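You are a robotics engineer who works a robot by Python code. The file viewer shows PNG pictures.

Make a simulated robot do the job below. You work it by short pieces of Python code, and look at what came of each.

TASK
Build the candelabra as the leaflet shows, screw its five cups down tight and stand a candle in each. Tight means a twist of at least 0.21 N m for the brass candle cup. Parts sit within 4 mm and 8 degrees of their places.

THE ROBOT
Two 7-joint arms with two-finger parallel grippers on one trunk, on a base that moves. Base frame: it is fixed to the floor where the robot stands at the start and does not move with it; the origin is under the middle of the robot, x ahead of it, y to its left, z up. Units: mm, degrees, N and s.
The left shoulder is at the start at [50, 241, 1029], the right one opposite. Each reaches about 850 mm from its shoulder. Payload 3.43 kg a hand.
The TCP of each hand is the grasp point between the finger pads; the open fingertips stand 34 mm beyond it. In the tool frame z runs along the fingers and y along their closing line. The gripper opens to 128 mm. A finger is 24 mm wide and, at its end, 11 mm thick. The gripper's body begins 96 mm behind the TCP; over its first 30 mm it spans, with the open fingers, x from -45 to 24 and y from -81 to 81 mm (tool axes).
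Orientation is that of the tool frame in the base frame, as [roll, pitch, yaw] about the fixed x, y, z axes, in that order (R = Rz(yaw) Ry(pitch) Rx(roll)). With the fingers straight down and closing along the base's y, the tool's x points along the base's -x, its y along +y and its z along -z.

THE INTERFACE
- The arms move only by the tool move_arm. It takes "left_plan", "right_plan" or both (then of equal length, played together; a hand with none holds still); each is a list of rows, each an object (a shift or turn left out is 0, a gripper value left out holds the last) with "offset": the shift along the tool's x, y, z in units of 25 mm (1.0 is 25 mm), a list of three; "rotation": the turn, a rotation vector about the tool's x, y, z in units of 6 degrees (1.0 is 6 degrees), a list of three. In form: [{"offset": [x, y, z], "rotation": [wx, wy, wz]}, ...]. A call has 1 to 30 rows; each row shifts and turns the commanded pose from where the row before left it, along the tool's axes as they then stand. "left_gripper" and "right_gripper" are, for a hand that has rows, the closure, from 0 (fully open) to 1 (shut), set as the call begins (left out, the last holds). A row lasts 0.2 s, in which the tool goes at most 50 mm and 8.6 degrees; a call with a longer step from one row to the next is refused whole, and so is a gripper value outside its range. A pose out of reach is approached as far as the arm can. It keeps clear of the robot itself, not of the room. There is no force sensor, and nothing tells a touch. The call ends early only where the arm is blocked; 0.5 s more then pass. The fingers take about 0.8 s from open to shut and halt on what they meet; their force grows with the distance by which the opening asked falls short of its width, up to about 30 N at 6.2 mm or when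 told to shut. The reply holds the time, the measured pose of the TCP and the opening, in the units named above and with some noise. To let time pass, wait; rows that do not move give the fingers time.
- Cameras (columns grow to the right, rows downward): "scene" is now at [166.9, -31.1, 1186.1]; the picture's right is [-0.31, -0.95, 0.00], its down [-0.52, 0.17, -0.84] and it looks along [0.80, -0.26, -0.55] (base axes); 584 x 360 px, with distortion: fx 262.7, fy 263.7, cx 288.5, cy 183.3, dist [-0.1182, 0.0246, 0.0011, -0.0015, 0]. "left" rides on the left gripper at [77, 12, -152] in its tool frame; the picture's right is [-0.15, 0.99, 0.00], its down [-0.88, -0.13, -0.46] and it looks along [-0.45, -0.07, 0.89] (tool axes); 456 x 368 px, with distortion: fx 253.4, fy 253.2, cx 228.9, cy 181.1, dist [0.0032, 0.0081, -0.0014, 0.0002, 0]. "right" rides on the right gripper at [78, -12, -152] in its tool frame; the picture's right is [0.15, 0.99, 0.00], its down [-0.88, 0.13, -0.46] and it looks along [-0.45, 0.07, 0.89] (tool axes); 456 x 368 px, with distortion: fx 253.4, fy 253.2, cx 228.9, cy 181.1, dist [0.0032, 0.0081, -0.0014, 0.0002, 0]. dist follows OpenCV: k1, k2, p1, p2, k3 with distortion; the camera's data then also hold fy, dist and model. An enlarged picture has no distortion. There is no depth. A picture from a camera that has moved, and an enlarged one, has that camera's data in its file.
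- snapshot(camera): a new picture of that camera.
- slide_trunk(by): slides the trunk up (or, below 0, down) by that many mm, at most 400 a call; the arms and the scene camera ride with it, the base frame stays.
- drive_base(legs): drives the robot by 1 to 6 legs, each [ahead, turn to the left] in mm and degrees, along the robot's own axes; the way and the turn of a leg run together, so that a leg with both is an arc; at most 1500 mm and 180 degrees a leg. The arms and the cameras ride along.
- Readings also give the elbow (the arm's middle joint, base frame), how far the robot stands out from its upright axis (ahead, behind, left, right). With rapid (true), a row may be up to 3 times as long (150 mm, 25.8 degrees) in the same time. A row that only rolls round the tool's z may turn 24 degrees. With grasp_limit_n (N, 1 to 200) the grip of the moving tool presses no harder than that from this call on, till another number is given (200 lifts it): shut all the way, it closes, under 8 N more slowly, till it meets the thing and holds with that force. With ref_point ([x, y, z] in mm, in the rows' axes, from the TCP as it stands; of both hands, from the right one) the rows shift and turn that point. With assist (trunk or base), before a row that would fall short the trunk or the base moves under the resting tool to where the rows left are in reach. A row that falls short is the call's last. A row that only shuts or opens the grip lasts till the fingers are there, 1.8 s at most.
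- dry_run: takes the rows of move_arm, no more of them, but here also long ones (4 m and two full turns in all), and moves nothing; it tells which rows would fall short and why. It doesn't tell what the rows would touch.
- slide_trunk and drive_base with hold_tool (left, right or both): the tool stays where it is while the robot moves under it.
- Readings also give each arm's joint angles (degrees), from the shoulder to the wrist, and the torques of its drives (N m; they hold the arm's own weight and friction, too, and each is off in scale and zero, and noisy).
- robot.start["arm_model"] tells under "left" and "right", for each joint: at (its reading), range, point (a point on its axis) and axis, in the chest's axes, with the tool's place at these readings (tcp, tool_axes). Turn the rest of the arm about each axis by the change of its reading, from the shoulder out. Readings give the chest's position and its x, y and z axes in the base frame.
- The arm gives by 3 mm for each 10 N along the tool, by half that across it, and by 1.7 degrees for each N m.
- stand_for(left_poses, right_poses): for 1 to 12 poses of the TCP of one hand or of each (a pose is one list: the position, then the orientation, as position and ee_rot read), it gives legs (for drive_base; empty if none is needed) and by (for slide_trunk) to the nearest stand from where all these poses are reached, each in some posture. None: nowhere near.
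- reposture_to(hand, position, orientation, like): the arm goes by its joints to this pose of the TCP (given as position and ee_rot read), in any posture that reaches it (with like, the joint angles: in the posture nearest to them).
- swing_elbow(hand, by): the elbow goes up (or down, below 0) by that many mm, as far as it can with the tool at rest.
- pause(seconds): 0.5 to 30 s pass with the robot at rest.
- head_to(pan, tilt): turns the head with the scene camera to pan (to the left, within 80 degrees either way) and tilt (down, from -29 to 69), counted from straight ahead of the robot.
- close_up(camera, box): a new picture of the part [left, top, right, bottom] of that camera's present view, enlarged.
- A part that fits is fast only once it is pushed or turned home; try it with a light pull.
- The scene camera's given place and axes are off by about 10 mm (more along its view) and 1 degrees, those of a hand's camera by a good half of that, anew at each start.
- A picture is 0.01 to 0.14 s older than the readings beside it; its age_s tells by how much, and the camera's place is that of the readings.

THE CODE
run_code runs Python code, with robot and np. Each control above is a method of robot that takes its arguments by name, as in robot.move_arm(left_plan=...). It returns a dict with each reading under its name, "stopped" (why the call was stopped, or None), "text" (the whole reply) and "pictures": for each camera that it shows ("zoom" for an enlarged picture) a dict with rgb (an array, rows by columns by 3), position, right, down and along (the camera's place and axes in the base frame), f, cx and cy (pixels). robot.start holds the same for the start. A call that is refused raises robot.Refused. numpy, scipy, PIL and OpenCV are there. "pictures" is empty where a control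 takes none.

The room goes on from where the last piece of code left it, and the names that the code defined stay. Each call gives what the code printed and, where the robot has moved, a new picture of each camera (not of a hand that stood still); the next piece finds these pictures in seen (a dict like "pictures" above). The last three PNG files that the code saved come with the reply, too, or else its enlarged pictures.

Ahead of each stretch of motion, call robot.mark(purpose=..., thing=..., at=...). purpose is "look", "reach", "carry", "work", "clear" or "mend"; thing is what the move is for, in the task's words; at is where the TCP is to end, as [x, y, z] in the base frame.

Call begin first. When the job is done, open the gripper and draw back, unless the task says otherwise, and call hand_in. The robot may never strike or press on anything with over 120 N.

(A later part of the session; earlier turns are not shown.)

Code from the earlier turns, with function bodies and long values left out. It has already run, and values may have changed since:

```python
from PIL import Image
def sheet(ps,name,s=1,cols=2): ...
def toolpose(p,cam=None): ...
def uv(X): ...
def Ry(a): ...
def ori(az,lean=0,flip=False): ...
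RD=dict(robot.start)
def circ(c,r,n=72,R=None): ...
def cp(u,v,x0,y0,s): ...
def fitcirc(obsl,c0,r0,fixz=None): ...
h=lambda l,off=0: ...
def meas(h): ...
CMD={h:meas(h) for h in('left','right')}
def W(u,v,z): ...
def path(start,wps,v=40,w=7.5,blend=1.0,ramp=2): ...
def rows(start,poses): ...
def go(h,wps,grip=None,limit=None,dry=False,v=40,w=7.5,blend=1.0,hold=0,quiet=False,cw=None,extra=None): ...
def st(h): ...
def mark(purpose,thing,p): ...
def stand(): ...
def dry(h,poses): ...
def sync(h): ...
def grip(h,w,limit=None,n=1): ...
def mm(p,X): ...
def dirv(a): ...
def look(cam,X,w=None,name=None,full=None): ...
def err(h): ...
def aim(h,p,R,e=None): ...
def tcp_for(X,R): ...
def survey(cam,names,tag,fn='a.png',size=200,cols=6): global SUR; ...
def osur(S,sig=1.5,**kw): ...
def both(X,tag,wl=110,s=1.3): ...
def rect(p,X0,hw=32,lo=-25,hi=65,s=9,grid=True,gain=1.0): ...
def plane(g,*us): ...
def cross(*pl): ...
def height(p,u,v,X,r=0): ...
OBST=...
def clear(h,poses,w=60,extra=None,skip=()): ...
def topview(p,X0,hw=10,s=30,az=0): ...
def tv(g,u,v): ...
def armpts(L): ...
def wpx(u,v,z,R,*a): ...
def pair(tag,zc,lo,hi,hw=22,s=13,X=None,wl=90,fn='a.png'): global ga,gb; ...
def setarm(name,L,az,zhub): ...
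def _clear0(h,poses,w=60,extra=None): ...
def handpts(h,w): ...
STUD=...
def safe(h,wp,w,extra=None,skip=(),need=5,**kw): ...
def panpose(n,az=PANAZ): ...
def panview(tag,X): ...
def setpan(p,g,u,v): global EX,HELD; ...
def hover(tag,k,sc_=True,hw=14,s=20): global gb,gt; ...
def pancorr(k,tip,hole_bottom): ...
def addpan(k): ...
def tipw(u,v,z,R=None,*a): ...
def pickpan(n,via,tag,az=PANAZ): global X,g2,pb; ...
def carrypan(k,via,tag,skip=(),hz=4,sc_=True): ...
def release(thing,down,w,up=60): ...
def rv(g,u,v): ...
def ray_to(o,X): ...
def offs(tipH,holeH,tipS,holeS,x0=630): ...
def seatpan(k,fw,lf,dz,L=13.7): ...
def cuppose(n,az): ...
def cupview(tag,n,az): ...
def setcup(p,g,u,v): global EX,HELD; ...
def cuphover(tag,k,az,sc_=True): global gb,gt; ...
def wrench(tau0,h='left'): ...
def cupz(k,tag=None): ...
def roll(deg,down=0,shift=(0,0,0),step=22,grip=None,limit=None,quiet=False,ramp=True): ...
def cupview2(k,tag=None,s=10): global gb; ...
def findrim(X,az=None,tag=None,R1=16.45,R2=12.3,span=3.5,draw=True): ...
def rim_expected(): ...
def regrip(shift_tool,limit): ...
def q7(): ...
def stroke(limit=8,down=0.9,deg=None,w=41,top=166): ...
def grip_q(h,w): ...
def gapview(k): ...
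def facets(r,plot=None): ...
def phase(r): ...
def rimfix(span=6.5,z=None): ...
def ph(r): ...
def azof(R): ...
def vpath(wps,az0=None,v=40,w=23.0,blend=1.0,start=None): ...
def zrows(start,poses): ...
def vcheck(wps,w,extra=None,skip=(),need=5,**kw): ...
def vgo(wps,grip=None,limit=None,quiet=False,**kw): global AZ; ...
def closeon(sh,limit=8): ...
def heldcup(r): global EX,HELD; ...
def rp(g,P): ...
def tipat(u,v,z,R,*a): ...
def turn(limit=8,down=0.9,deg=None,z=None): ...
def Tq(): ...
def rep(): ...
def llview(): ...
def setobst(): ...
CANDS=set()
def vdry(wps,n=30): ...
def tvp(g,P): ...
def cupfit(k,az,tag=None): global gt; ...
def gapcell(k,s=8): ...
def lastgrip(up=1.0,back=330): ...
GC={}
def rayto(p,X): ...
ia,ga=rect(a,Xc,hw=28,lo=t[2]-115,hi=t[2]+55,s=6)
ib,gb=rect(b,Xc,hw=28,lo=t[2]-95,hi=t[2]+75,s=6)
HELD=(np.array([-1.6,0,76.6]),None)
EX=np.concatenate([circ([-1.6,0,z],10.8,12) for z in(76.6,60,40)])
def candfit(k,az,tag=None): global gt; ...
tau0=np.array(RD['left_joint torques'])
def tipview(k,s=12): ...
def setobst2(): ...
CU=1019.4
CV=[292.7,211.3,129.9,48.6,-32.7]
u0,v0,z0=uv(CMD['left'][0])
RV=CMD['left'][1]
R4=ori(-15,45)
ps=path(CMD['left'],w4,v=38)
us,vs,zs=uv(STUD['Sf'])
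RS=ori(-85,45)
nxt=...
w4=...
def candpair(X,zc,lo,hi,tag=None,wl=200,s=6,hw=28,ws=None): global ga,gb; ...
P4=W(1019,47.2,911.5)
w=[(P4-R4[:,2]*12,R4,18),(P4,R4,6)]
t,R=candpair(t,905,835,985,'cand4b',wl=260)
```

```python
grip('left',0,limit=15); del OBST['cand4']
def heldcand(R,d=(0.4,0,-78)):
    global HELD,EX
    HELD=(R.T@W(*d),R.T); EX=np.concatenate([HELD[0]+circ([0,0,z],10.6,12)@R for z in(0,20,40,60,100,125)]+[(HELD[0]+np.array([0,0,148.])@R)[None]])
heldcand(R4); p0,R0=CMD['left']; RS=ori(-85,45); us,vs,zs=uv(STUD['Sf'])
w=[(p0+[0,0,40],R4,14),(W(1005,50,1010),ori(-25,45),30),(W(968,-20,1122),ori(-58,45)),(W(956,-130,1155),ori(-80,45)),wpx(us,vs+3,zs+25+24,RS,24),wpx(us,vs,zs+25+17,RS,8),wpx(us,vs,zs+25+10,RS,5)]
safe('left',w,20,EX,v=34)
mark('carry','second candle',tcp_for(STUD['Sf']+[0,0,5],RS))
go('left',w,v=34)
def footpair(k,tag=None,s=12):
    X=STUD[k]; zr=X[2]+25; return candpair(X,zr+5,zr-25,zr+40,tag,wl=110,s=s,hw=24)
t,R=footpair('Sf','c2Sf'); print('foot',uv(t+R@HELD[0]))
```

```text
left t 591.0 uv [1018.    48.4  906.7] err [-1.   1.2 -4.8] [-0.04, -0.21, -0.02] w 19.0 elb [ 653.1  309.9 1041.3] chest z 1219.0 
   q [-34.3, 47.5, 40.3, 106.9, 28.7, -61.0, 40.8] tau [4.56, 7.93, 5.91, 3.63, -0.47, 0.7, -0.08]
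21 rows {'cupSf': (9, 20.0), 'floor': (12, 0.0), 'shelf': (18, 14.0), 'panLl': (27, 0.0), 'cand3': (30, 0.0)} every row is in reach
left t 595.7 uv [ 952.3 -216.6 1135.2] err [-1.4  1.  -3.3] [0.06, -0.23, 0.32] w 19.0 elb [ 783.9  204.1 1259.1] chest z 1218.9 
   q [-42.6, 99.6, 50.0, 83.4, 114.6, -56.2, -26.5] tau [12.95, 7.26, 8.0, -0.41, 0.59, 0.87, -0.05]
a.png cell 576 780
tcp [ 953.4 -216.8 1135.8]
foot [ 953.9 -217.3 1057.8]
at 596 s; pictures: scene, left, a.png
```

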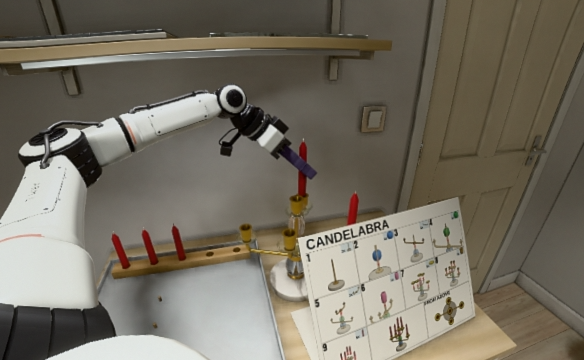

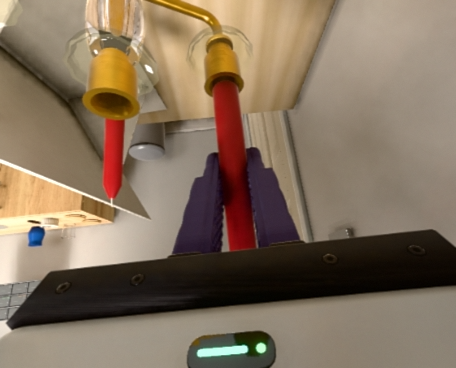

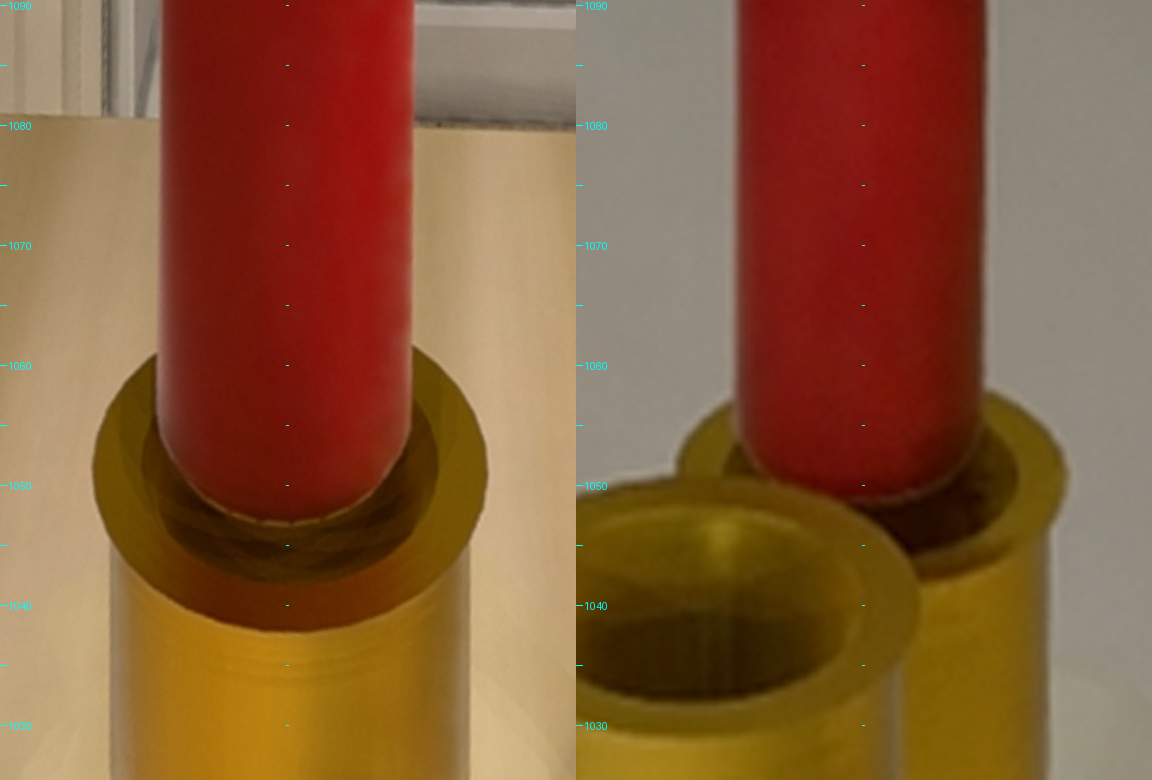

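```python
def fix(a,b): return np.r_[np.linalg.solve(np.array([ga['e'][:2],gb['e'][:2]]),[a,b]),0]
def sink(m,gap,k):
    global tau0
    tau0=np.array(RD['left_joint torques']); p0,R0=CMD['left']
    go('left',[(p0+m-[0,0,max(gap-2.5,0.3)],R0,2),(p0+m-[0,0,gap+7],R0,3.5)],blend=0); F=wrench(tau0); print(F)
    if F[0][2]<3:
        p0,R0=CMD['left']; go('left',[(p0-[0,0,10],R0,5),(p0-[0,0,13.5],R0,2)],blend=0); print(wrench(tau0))
    footpair(k); A=np.array(Image.open('a.png')); sheet([A[:,:576],A[:,576:],tipview(k)],'a.png',1,3)
m=fix(0.5,1.1); print(uv(m)); sink(m*0.9,4.5,'Sf')
```

```text
[-0.5 -1.   0. ]
left t 596.9 uv [ 952.8 -217.3 1122.6] err [-0.5  1.3 -4.4] [0.06, -0.23, 0.22] w 19.0 elb [ 783.3  206.5 1253.9] chest z 1218.9 
   q [-43.5, 99.2, 49.3, 83.9, 114.7, -54.5, -27.0] tau [13.94, 6.81, 7.92, -0.22, 0.49, 0.91, -0.04]
(array([-0.2, -0.9, -0.8]), 0.01)
left t 598.1 uv [ 953.4 -217.2 1109.4] err [ 0.1  1.3 -4.1] [0.06, -0.23, 0.22] w 19.0 elb [ 785.8  206.  1253.7] chest z 1218.9 
   q [-44.6, 98.9, 48.4, 84.4, 114.9, -52.6, -27.7] tau [12.77, 6.7, 7.69, -0.11, 0.55, 1.03, -0.04]
(array([-0.6,  1.4,  1. ]), 0.01)
a.png cell 576 780
tcp [ 954.3 -217.9 1110.5]
Sf tip if home 1168.5
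a.png cell 576 780
at 598 s; pictures: scene, left, a.png
```

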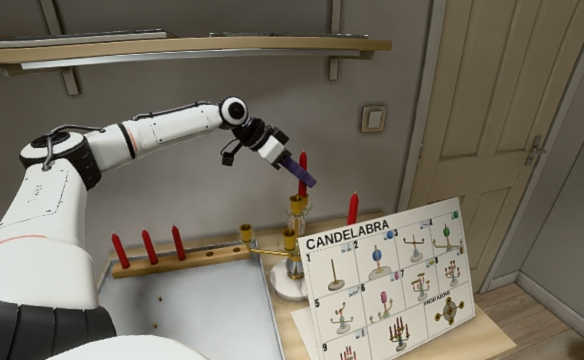

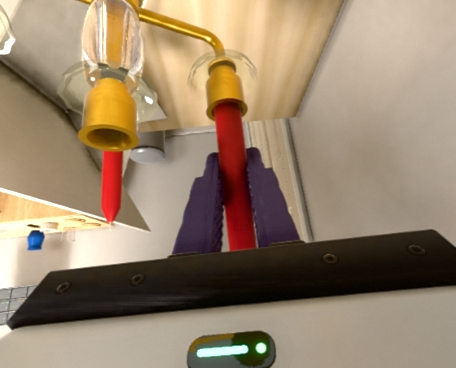

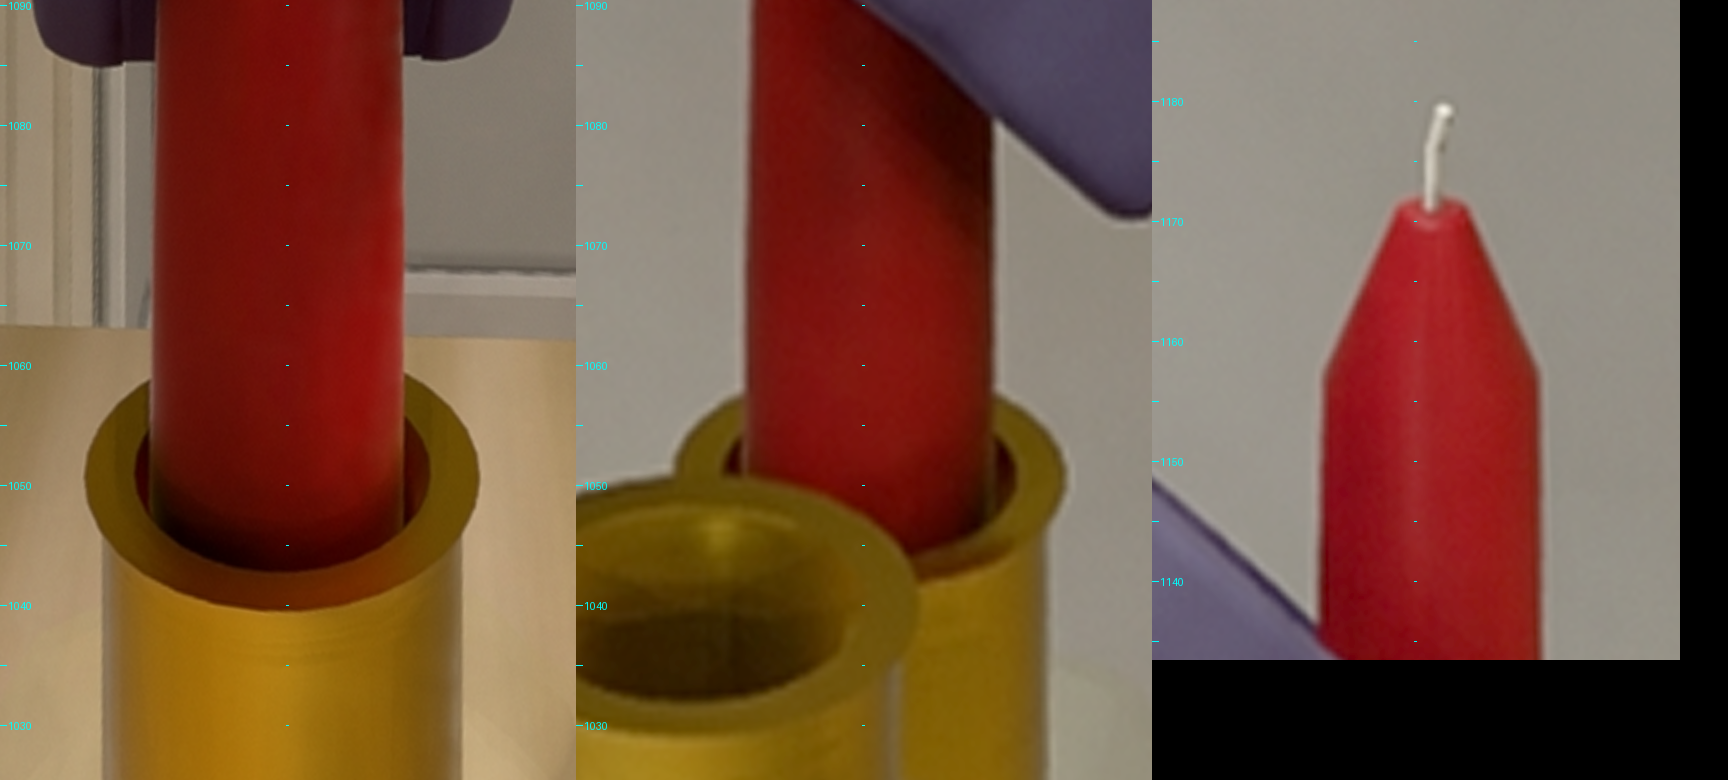

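```python
p0,R0=CMD['left']; go('left',[(p0-[0,0,2.2],R0)],v=1.2,blend=0); print(wrench(tau0)); sheet([tipview('Sf'),tipview('Lr')],'a.png')
```

```text
left t 598.7 uv [ 953.4 -217.3 1109.1] err [ 0.1  1.2 -2.2] [-0.27, -0.38, 0.43] w 19.0 elb [ 785.8  206.  1253.7] chest z 1219.0 
   q [-44.7, 98.8, 48.3, 84.4, 115.0, -52.4, -27.8] tau [9.44, 6.14, 5.19, 0.25, 0.39, 0.45, -0.07]
(array([-0.7,  4.2,  7.2]), -0.02)
Sf tip if home 1168.5
Lr tip if home 1108.8
a.png cell 528 660
at 599 s; pictures: scene, a.png
```

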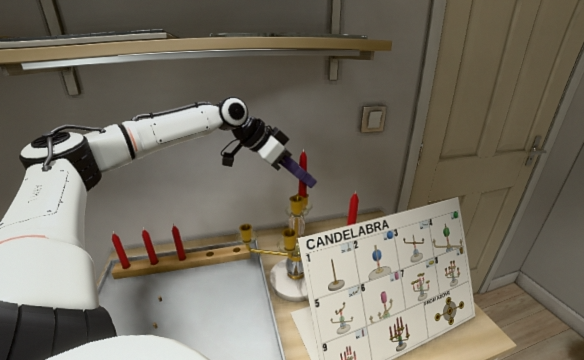

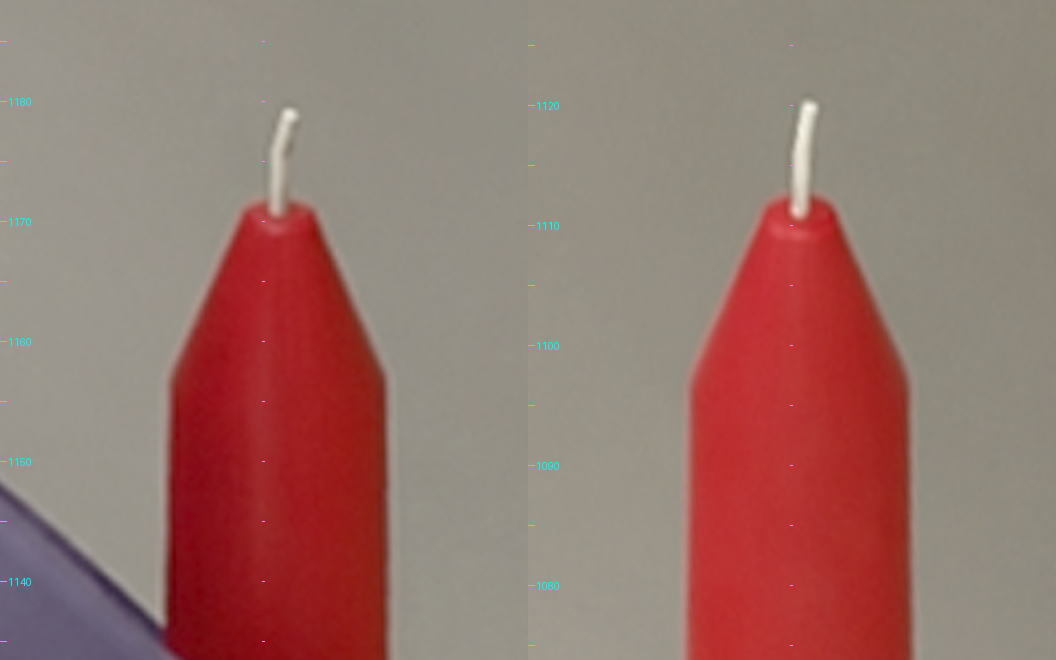

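```python
def onrack(i,col):
    g=GC[i]; P=uv(rv(g,col,500)); o=uv(g['o']); return (o+(P-o)*(1019.3-o[0])/(P[0]-o[0]))[1]
CV=[onrack(i,c) for i,c in enumerate([130,129.5,129,126.5,126.5])]; print(np.round(CV,1))
for i in range(3): OBST['cand%d'%(i+1)]=(CU,CV[i],10.5,976)
mark('clear','second candle',CMD['left'][0]+W(-4,60,10)); grip_q('left',40)
CANDS.add('Sf'); setobst2(); p0,R0=CMD['left']
R3=ori(-12,45); P3=W(1019.2,CV[2]-1.0,911.3)
w=[(p0+W(-4.5,52,8),R0,18),(W(950,-50,1112),ori(-62,45)),(W(935,115,1015),ori(-22,45)),(P3-R3[:,2]*75,R3,30),(P3-R3[:,2]*12,R3,18),(P3,R3,6)]
safe('left',w,40,skip=('cand3',),v=38)
mark('reach','third candle',P3)
go('left',w,v=38)
t,R=meas('left'); t,R=candpair(t,905,835,985,'cand3b',wl=260); A=np.array(Image.open('a.png')); sheet([A,tipview('Sf')],'a.png')
```

```text
[289.9 209.1 128.3  47.8 -33.1]
21 rows {'cndSf': (9, 1.5), 'cupC': (22, 2.5), 'panC': (27, 2.5), 'cupSf': (29, 0.0), 'cand2': (30, 19.0)} every row is in reach
left t 604.0 uv [1016.7  128.2  906.7] err [-2.5  0.9 -4.6] [-0.22, -0.11, -0.13] w 39.9 elb [ 603.9  325.3 1025.7] chest z 1219.8 
   q [-37.7, 37.3, 53.3, 106.9, 33.5, -60.3, 26.9] tau [1.56, 7.36, 5.64, 3.99, -0.41, 0.94, -0.02]
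a.png cell 336 900
tcp [1016.5  126.7  908.1]
Sf tip if home 1168.5
a.png cell 672 900
at 604 s; pictures: scene, left, a.png
```

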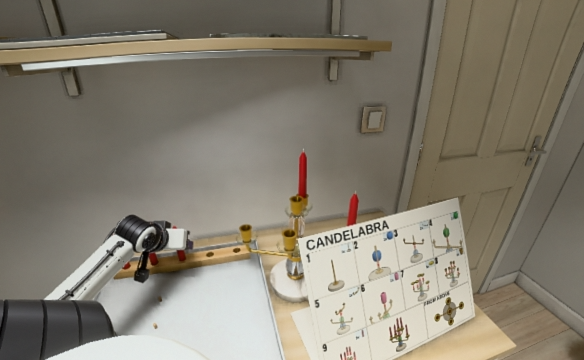

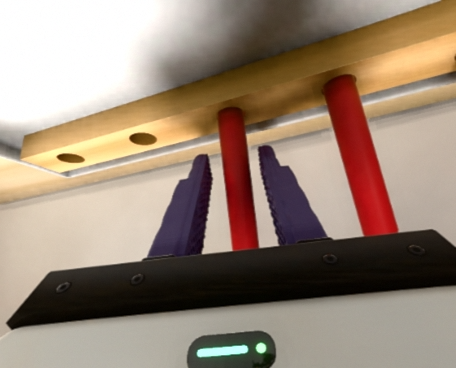

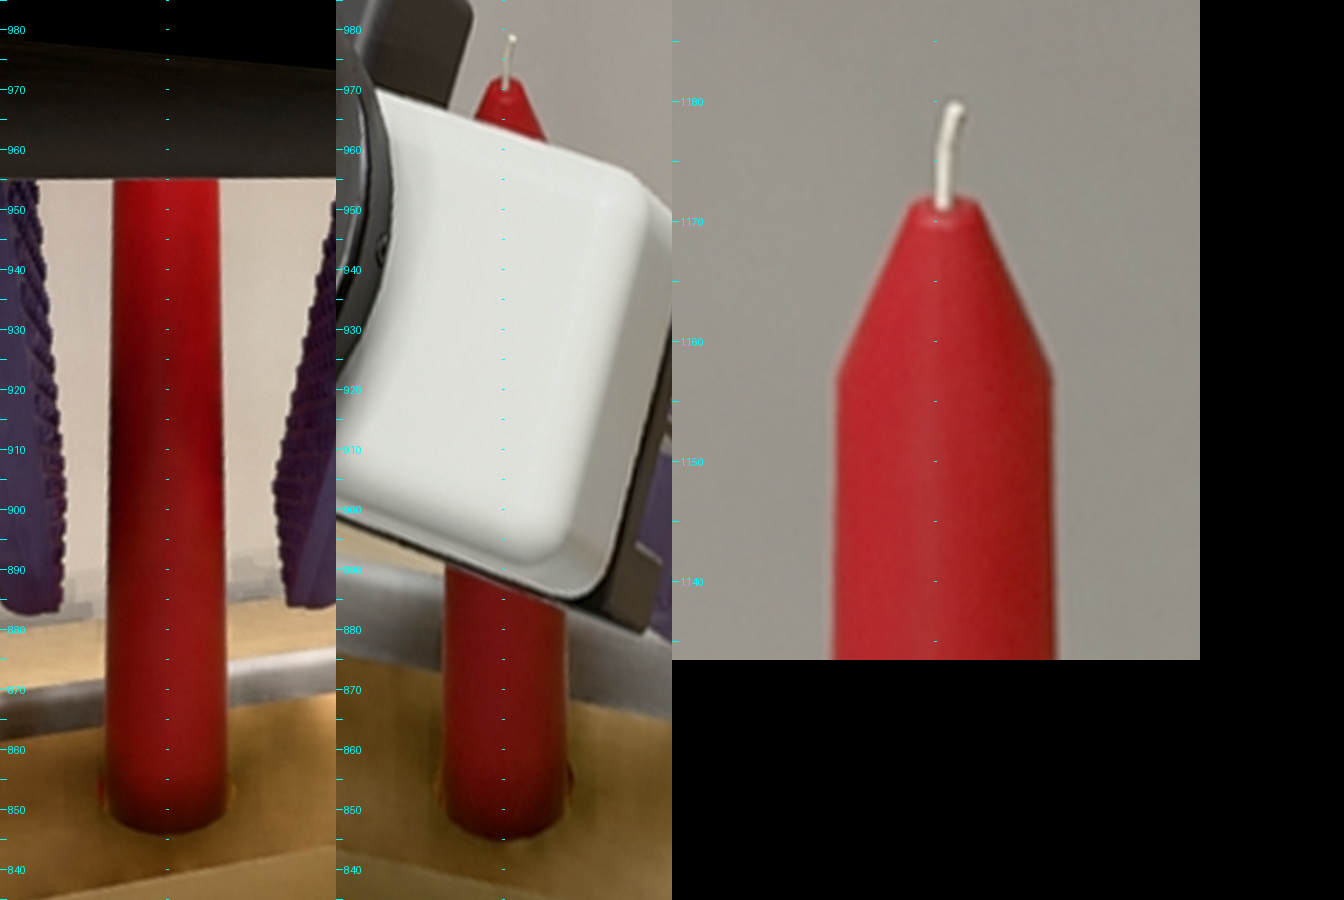

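```python
grip('left',0,limit=15); del OBST['cand3']
heldcand(R3,(2.6,-0.5,-79.3)); p0,R0=CMD['left']; RS=ori(-68,45); us,vs,zs=uv(STUD['C'])
w=[(p0+[0,0,40],R3,14),(W(1000,125,1010),ori(-20,45),30),(W(925,40,1115),ori(-48,45)),(W(878,-100,1192),ori(-65,45)),wpx(us,vs+3,zs+25+26,RS,24),wpx(us,vs-1,zs+25+17,RS,8),wpx(us,vs-1,zs+25+10.5,RS,5)]
safe('left',w,20,EX,v=34)
mark('carry','third candle',tcp_for(STUD['C']+[0,0,5],RS))
go('left',w,v=34)
t,R=footpair('C','c3C'); print('foot',uv(t+R@HELD[0]))
```

```text
left t 605.5 uv [1016.9  128.3  906.7] err [-2.3  1.1 -4.6] [-0.15, -0.15, -0.06] w 19.2 elb [ 603.2  323.5 1027.2] chest z 1219.8 
   q [-37.7, 37.3, 53.3, 106.9, 33.4, -60.3, 26.9] tau [0.79, 7.09, 5.65, 4.17, -0.26, 0.93, -0.04]
23 rows {'floor': (10, 0.0), 'cupC': (10, 22.0), 'cand2': (33, 0.0)} every row is in reach
left t 610.6 uv [ 879.7 -179.5 1171.6] err [ 0.1  0.8 -5.5] [0.22, -0.19, 0.52] w 19.2 elb [ 770.   244.  1221.1] chest z 1220.7 
   q [-41.4, 88.0, 65.5, 112.5, 85.5, -69.7, 16.5] tau [9.92, 6.79, 7.03, -0.42, -0.17, 1.07, -0.01]
a.png cell 576 780
tcp [ 879.9 -179.6 1172.3]
foot [ 881.1 -181.7 1093. ]
at 611 s; pictures: scene, left, a.png
```

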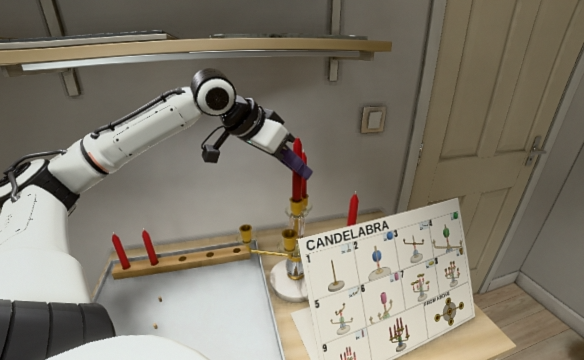

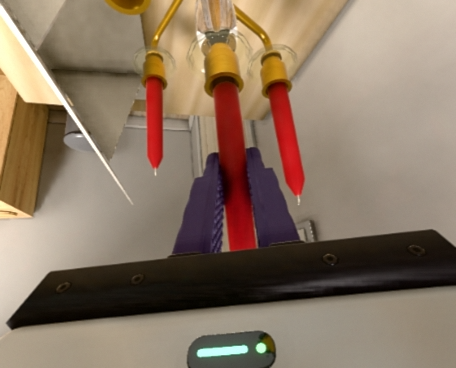

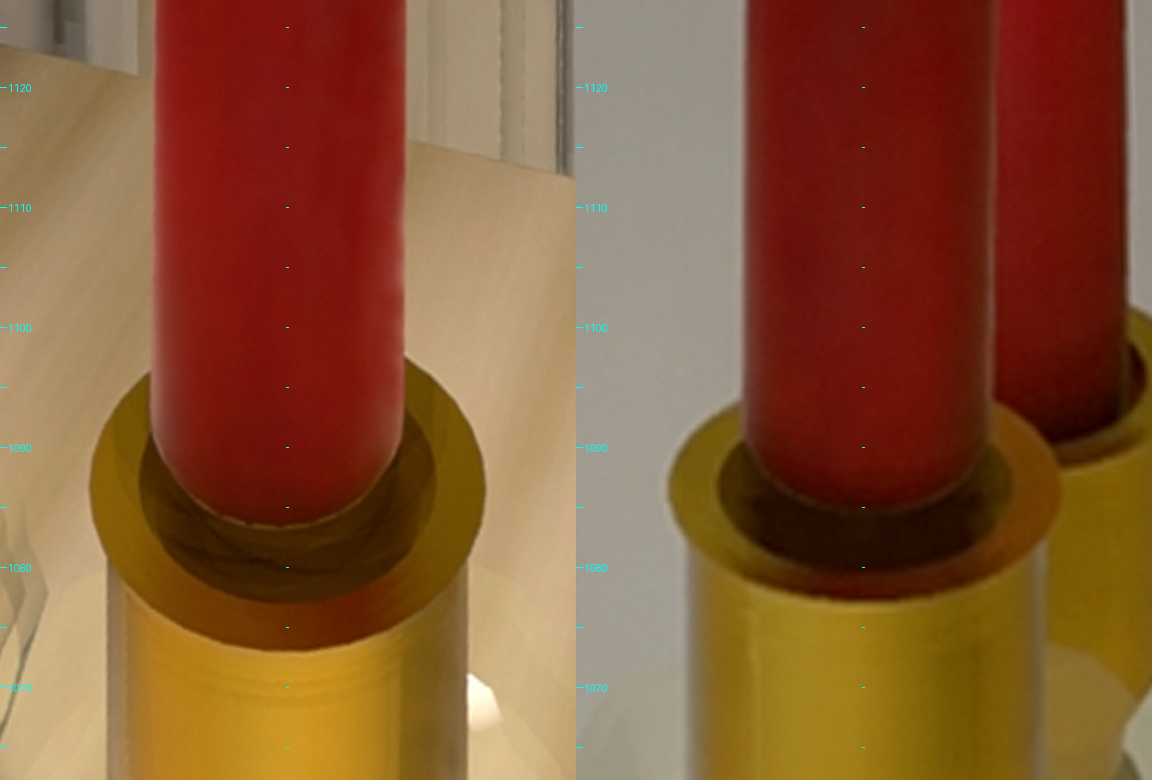

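```python
m=fix(0.9,-0.25); print(uv(m)); sink(m*0.75,4.8,'C')
```

```text
[-1.2  0.6  0. ]
left t 611.8 uv [ 878.2 -178.8 1160.9] err [-0.5  1.1 -4.4] [0.32, -0.18, 0.42] w 19.2 elb [ 764.8  249.6 1213.7] chest z 1220.7 
   q [-41.9, 87.0, 64.5, 113.4, 84.5, -68.5, 16.7] tau [9.6, 5.9, 6.98, 0.11, -0.29, 1.09, -0.04]
(array([-0.5,  0.3,  0.3]), -0.03)
left t 612.9 uv [ 877.9 -178.6 1147.6] err [-0.8  1.3 -4.2] [0.22, -0.19, 0.42] w 19.2 elb [ 764.2  255.2 1211.3] chest z 1220.7 
   q [-42.6, 85.9, 63.1, 114.5, 83.1, -66.8, 16.9] tau [9.49, 5.83, 7.14, 0.37, -0.24, 1.02, -0.06]
(array([ 0. , -0.4,  0. ]), -0.05)
a.png cell 576 780
tcp [ 877.3 -178.7 1146.5]
C tip if home 1205.3
a.png cell 576 780
at 613 s; pictures: scene, left, a.png
```

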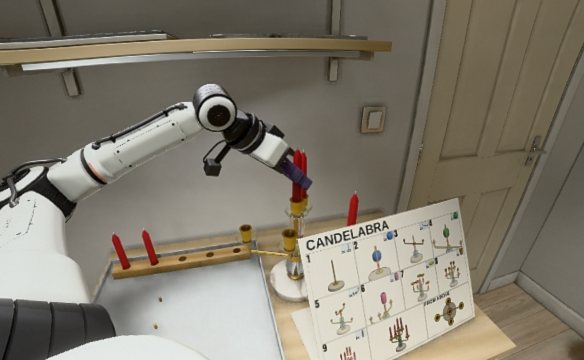

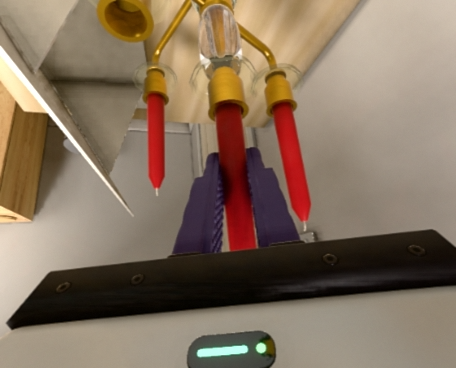

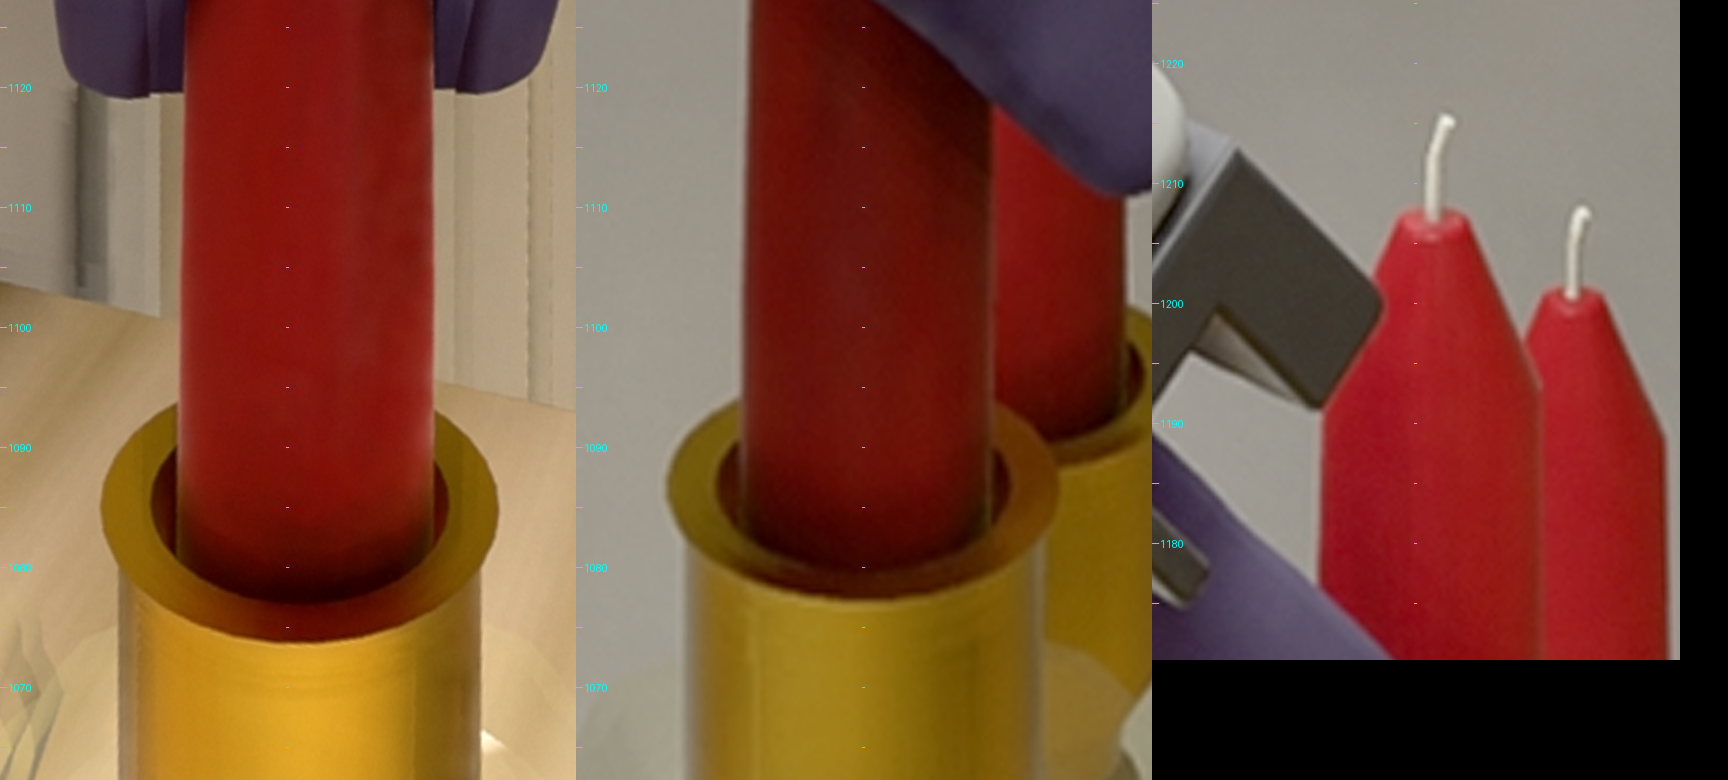

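```python
p0,R0=CMD['left']; bk=-W(*dirv(-68),0)
mark('clear','third candle',p0+bk*55+[0,0,8]); grip_q('left',40)
CANDS.add('C'); setobst2()
R2=ori(-8,45); P2=W(1020.5,CV[1]-0.8,911)
w=[(p0+bk*55+[0,0,8],R0,18),(W(880,-10,1135),ori(-52,45)),(W(925,180,1020),ori(-18,45)),(P2-R2[:,2]*75,R2,30),(P2-R2[:,2]*12,R2,18),(P2,R2,6)]
safe('left',w,40,skip=('cand2',),v=38)
mark('reach','fourth candle',P2)
go('left',w,v=38)
t,R=meas('left'); t,R=candpair(t,905,835,985,'cand2b',wl=260); A=np.array(Image.open('a.png')); sheet([A,tipview('C')],'a.png')
```

```text
23 rows {'cndC': (8, 1.0), 'cand1': (31, 18.5), 'cndSf': (32, 0.0), 'cupC': (32, 0.0)} every row is in reach
left t 618.5 uv [1019.9  210.7  906.9] err [-0.6  2.5 -4.1] [0.34, 0.07, -0.01] w 40.0 elb [ 574.8  323.6 1009.5] chest z 1219.0 
   q [-36.9, 31.1, 64.1, 102.9, 37.8, -61.4, 14.1] tau [-0.66, 7.28, 5.31, 4.55, -0.26, 0.98, -0.02]
a.png cell 336 900
tcp [1020.1  209.6  906.6]
C tip if home 1205.3
a.png cell 672 900
at 619 s; pictures: scene, left, a.png
```

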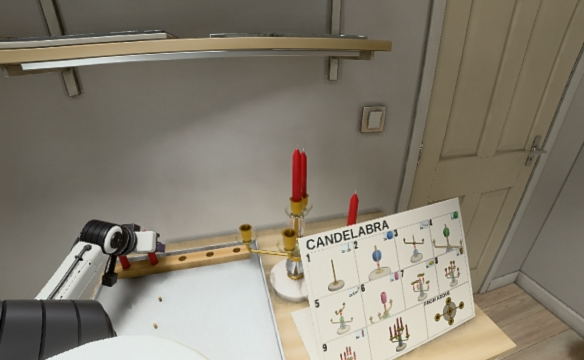

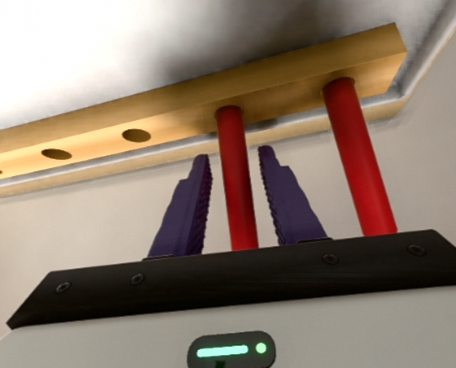

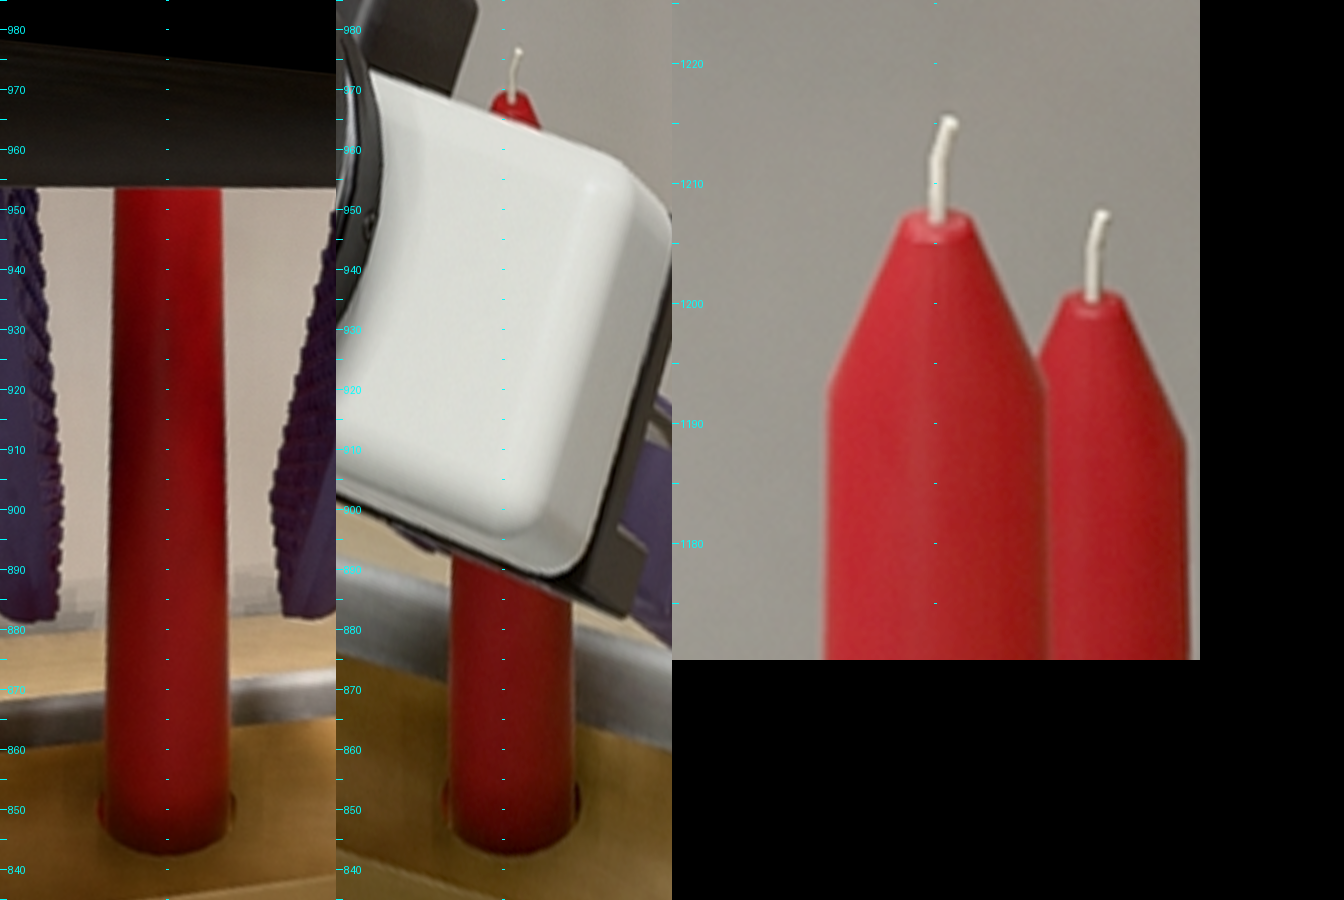

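```python
grip('left',0,limit=15); del OBST['cand2']
heldcand(R2,(-0.5,0,-78.7)); p0,R0=CMD['left']; RS=ori(-88,45); us,vs,zs=uv(STUD['Sn'])
w=[(p0+[0,0,40],R2,14),(W(995,200,1005),ori(-18,45),30),(W(890,90,1090),ori(-55,45)),(W(815,-65,1156),ori(-82,45)),wpx(us,vs+3,zs+25+26,RS,24),wpx(us,vs-1,zs+25+17,RS,8),wpx(us,vs-1,zs+25+10.5,RS,5)]
safe('left',w,20,EX,v=34); print(clear('left',[wpx(us,vs,zs+3,RS)[:2]],40,None,('cupSn',)))
mark('carry','fourth candle',tcp_for(STUD['Sn']+[0,0,5],RS))
go('left',w,v=34)
t,R=footpair('Sn','c4Sn'); print('foot',uv(t+R@HELD[0]))
```

```text
left t 620.3 uv [1020.   210.7  907. ] err [-0.5  2.4 -4. ] [0.34, 0.07, -0.01] w 19.1 elb [ 579.   319.9 1006. ] chest z 1219.0 
   q [-36.9, 31.1, 64.1, 102.9, 37.8, -61.4, 14.1] tau [-0.82, 7.06, 5.45, 4.49, -0.16, 0.95, -0.05]
24 rows {'floor': (10, 0.0), 'cupSn': (10, 23.0)} every row is in reach
{'leaflet': (23, 0.0), 'panC': (23, 0.0), 'cupC': (25, 0.0), 'cndC': (31, 0.0)}
left t 625.4 uv [ 807.7 -147.6 1134.9] err [ 0.4 -0.6 -4.7] [0.31, -0.44, 0.26] w 19.1 elb [ 741.7  285.  1176. ] chest z 1221.4 
   q [-45.6, 75.9, 69.6, 121.5, 97.7, -70.2, -5.6] tau [6.97, 5.21, 6.46, 0.53, 0.15, 1.09, -0.04]
a.png cell 576 780
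tcp [ 806.6 -146.5 1134.7]
foot [ 806.9 -145.6 1056. ]
at 625 s; pictures: scene, left, a.png
```

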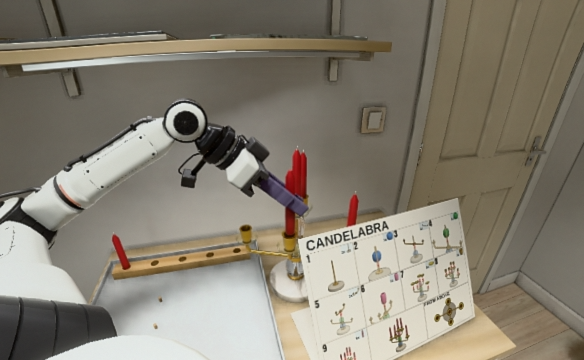

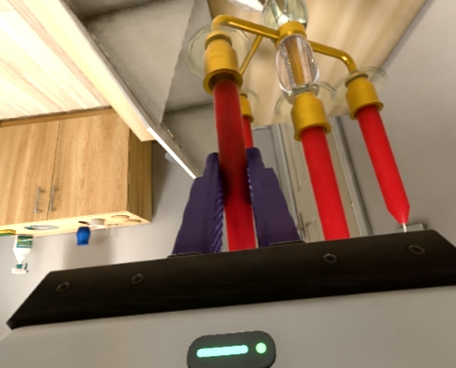

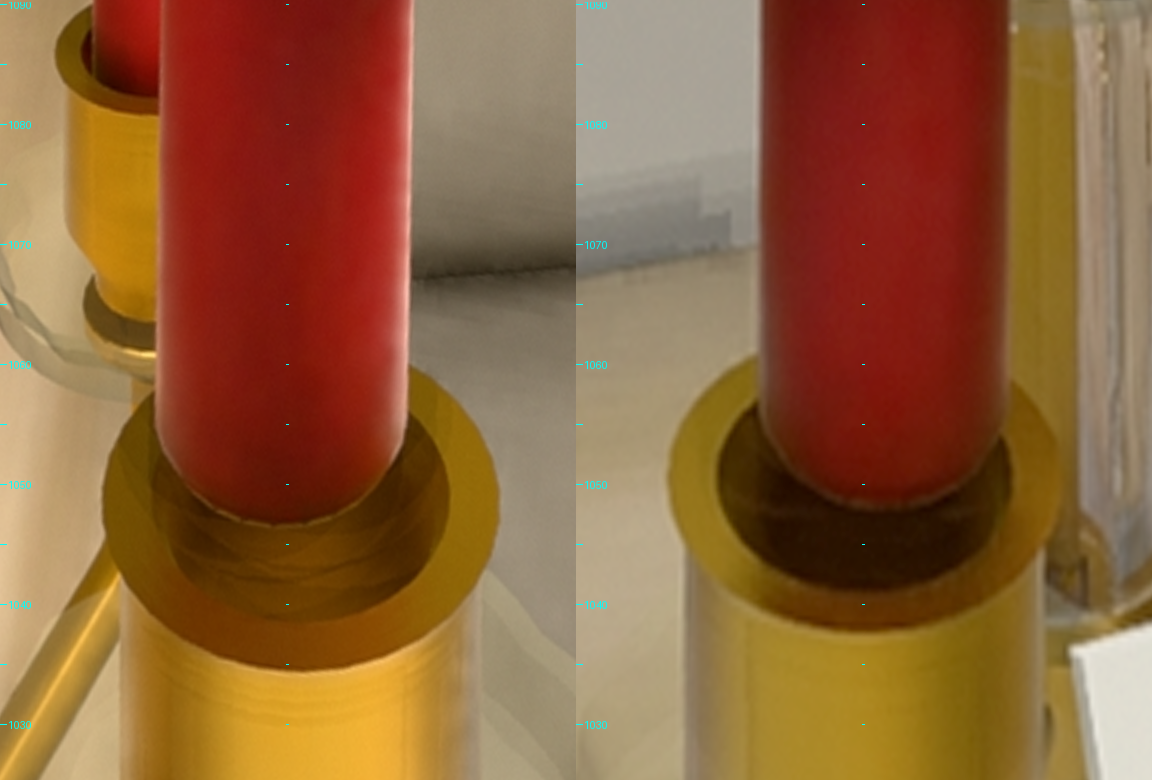

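```python
m=fix(1.67,-1.55); print(uv(m)); p0,R0=CMD['left']
go('left',[(p0+m*0.85-[0,0,1.5],R0)],v=2,blend=0); t,R=footpair('Sn')
```

```text
[-1.7  2.   0. ]
left t 626.2 uv [ 806.4 -144.8 1133.3] err [ 0.6  0.4 -4.8] [0.21, -0.41, 0.26] w 19.1 elb [ 739.   290.5 1171.8] chest z 1221.4 
   q [-45.5, 75.1, 69.7, 122.0, 97.6, -70.4, -5.8] tau [7.1, 5.39, 6.58, 0.59, 0.14, 0.97, -0.02]
a.png cell 576 780
tcp [ 807.1 -143.8 1135. ]
at 626 s; pictures: scene, a.png
```

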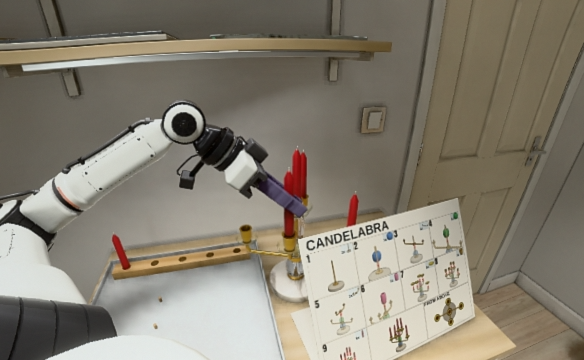

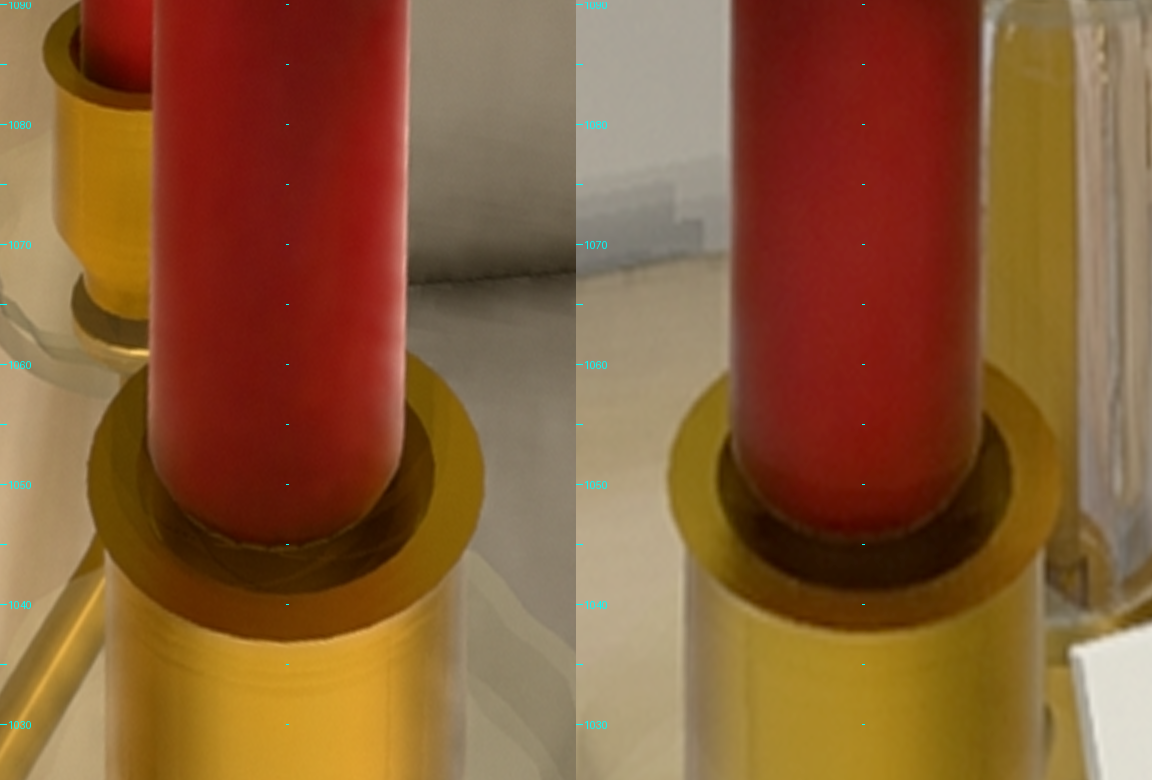

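```python
m=fix(0.87,0.8); print(uv(m)); sink(m*0.8,3.0,'Sn')
```

```text
[-0.9 -0.6  0. ]
left t 627.2 uv [ 805.3 -145.1 1124.8] err [ 0.1  0.7 -3.3] [0.21, -0.41, 0.26] w 19.1 elb [ 737.3  291.1 1170.7] chest z 1221.5 
   q [-46.0, 74.3, 68.4, 122.6, 96.6, -69.1, -6.2] tau [6.54, 5.46, 6.39, 0.11, 0.21, 1.07, -0.07]
(array([0. , 1.3, 0.8]), -0.05)
left t 628.3 uv [ 805.8 -144.4 1110.3] err [ 0.6  1.4 -4.3] [0.21, -0.41, 0.26] w 19.1 elb [ 733.3  293.3 1169. ] chest z 1221.5 
   q [-46.6, 73.2, 66.6, 123.2, 95.4, -67.3, -6.9] tau [5.53, 5.21, 5.49, 0.78, 0.04, 0.92, -0.04]
(array([-0.5,  3.2,  3.7]), -0.02)
a.png cell 576 780
tcp [ 804.8 -143.8 1110.2]
Sn tip if home 1168.4
a.png cell 576 780
at 628 s; pictures: scene, left, a.png
```

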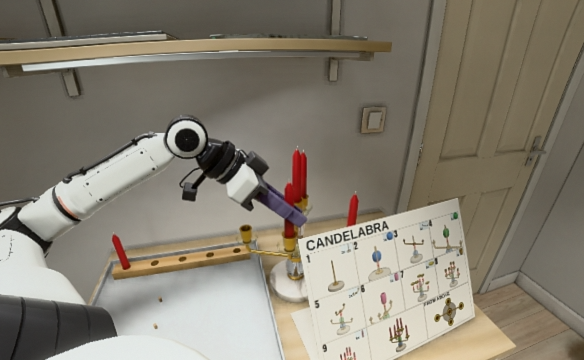

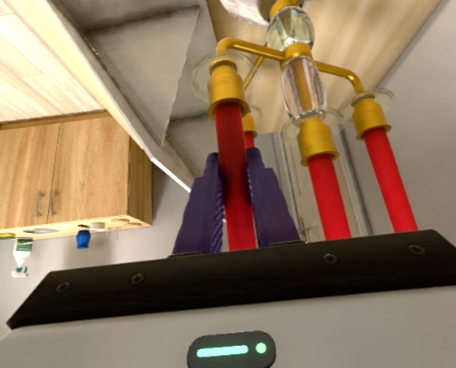

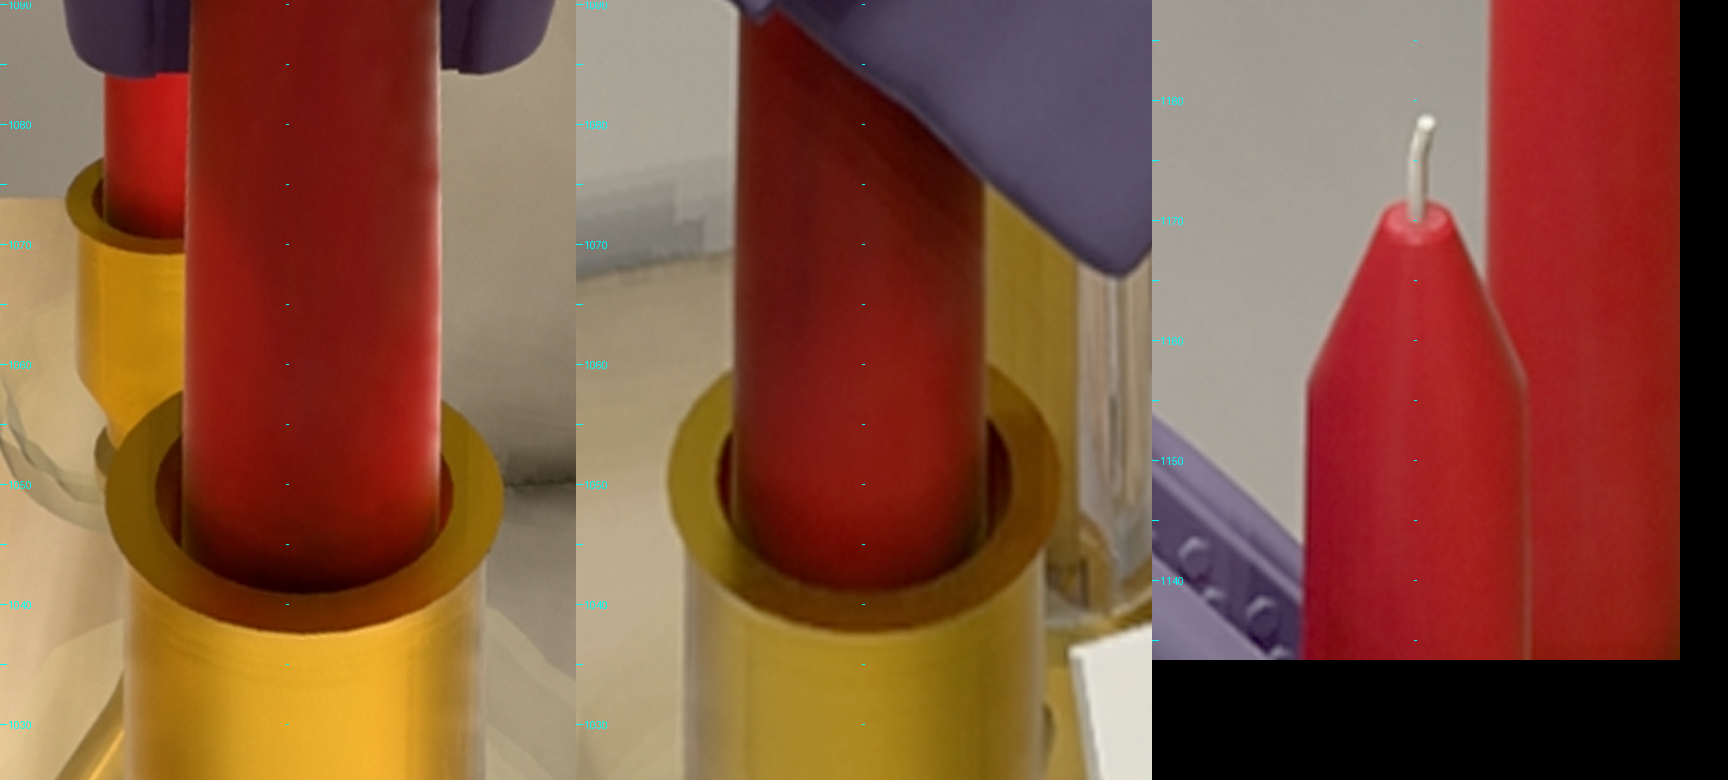

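```python
p0,R0=CMD['left']; bk=-W(*dirv(-88),0)
mark('clear','fourth candle',p0+bk*55+[0,0,8]); grip_q('left',40)
CANDS.add('Sn'); setobst2()
R1=ori(-3,45); P1=W(1020,CV[0]-1.2,910.5)
w=[(p0+bk*55+[0,0,8],R0,18),(W(835,20,1105),ori(-66,45)),(W(925,250,1015),ori(-16,45)),(P1-R1[:,2]*75,R1,30),(P1-R1[:,2]*12,R1,18),(P1,R1,6)]
safe('left',w,40,skip=('cand1',),v=38)
mark('reach','fifth candle',P1)
go('left',w,v=38)
t,R=meas('left'); t,R=candpair(t,905,835,985,'cand1b',wl=260); A=np.array(Image.open('a.png')); sheet([A,tipview('Sn')],'a.png')
```

```text
24 rows {'cndSn': (7, 0.5), 'leaflet': (22, 0.5), 'cupC': (30, 0.0), 'panC': (31, 0.0), 'cupSn': (32, 0.0)} every row is in reach
left t 634.5 uv [1017.6  290.1  905.5] err [-2.4  1.5 -5. ] [-0.1, -0.07, -0.16] w 39.9 elb [ 560.5  320.  1003.8] chest z 1219.5 
   q [-35.9, 27.4, 74.0, 97.0, 41.4, -61.3, 3.6] tau [-2.27, 7.69, 4.84, 4.75, -0.03, 1.0, -0.01]
a.png cell 336 900
tcp [1018.6  290.1  906. ]
Sn tip if home 1168.4
a.png cell 672 900
at 635 s; pictures: scene, left, a.png
```

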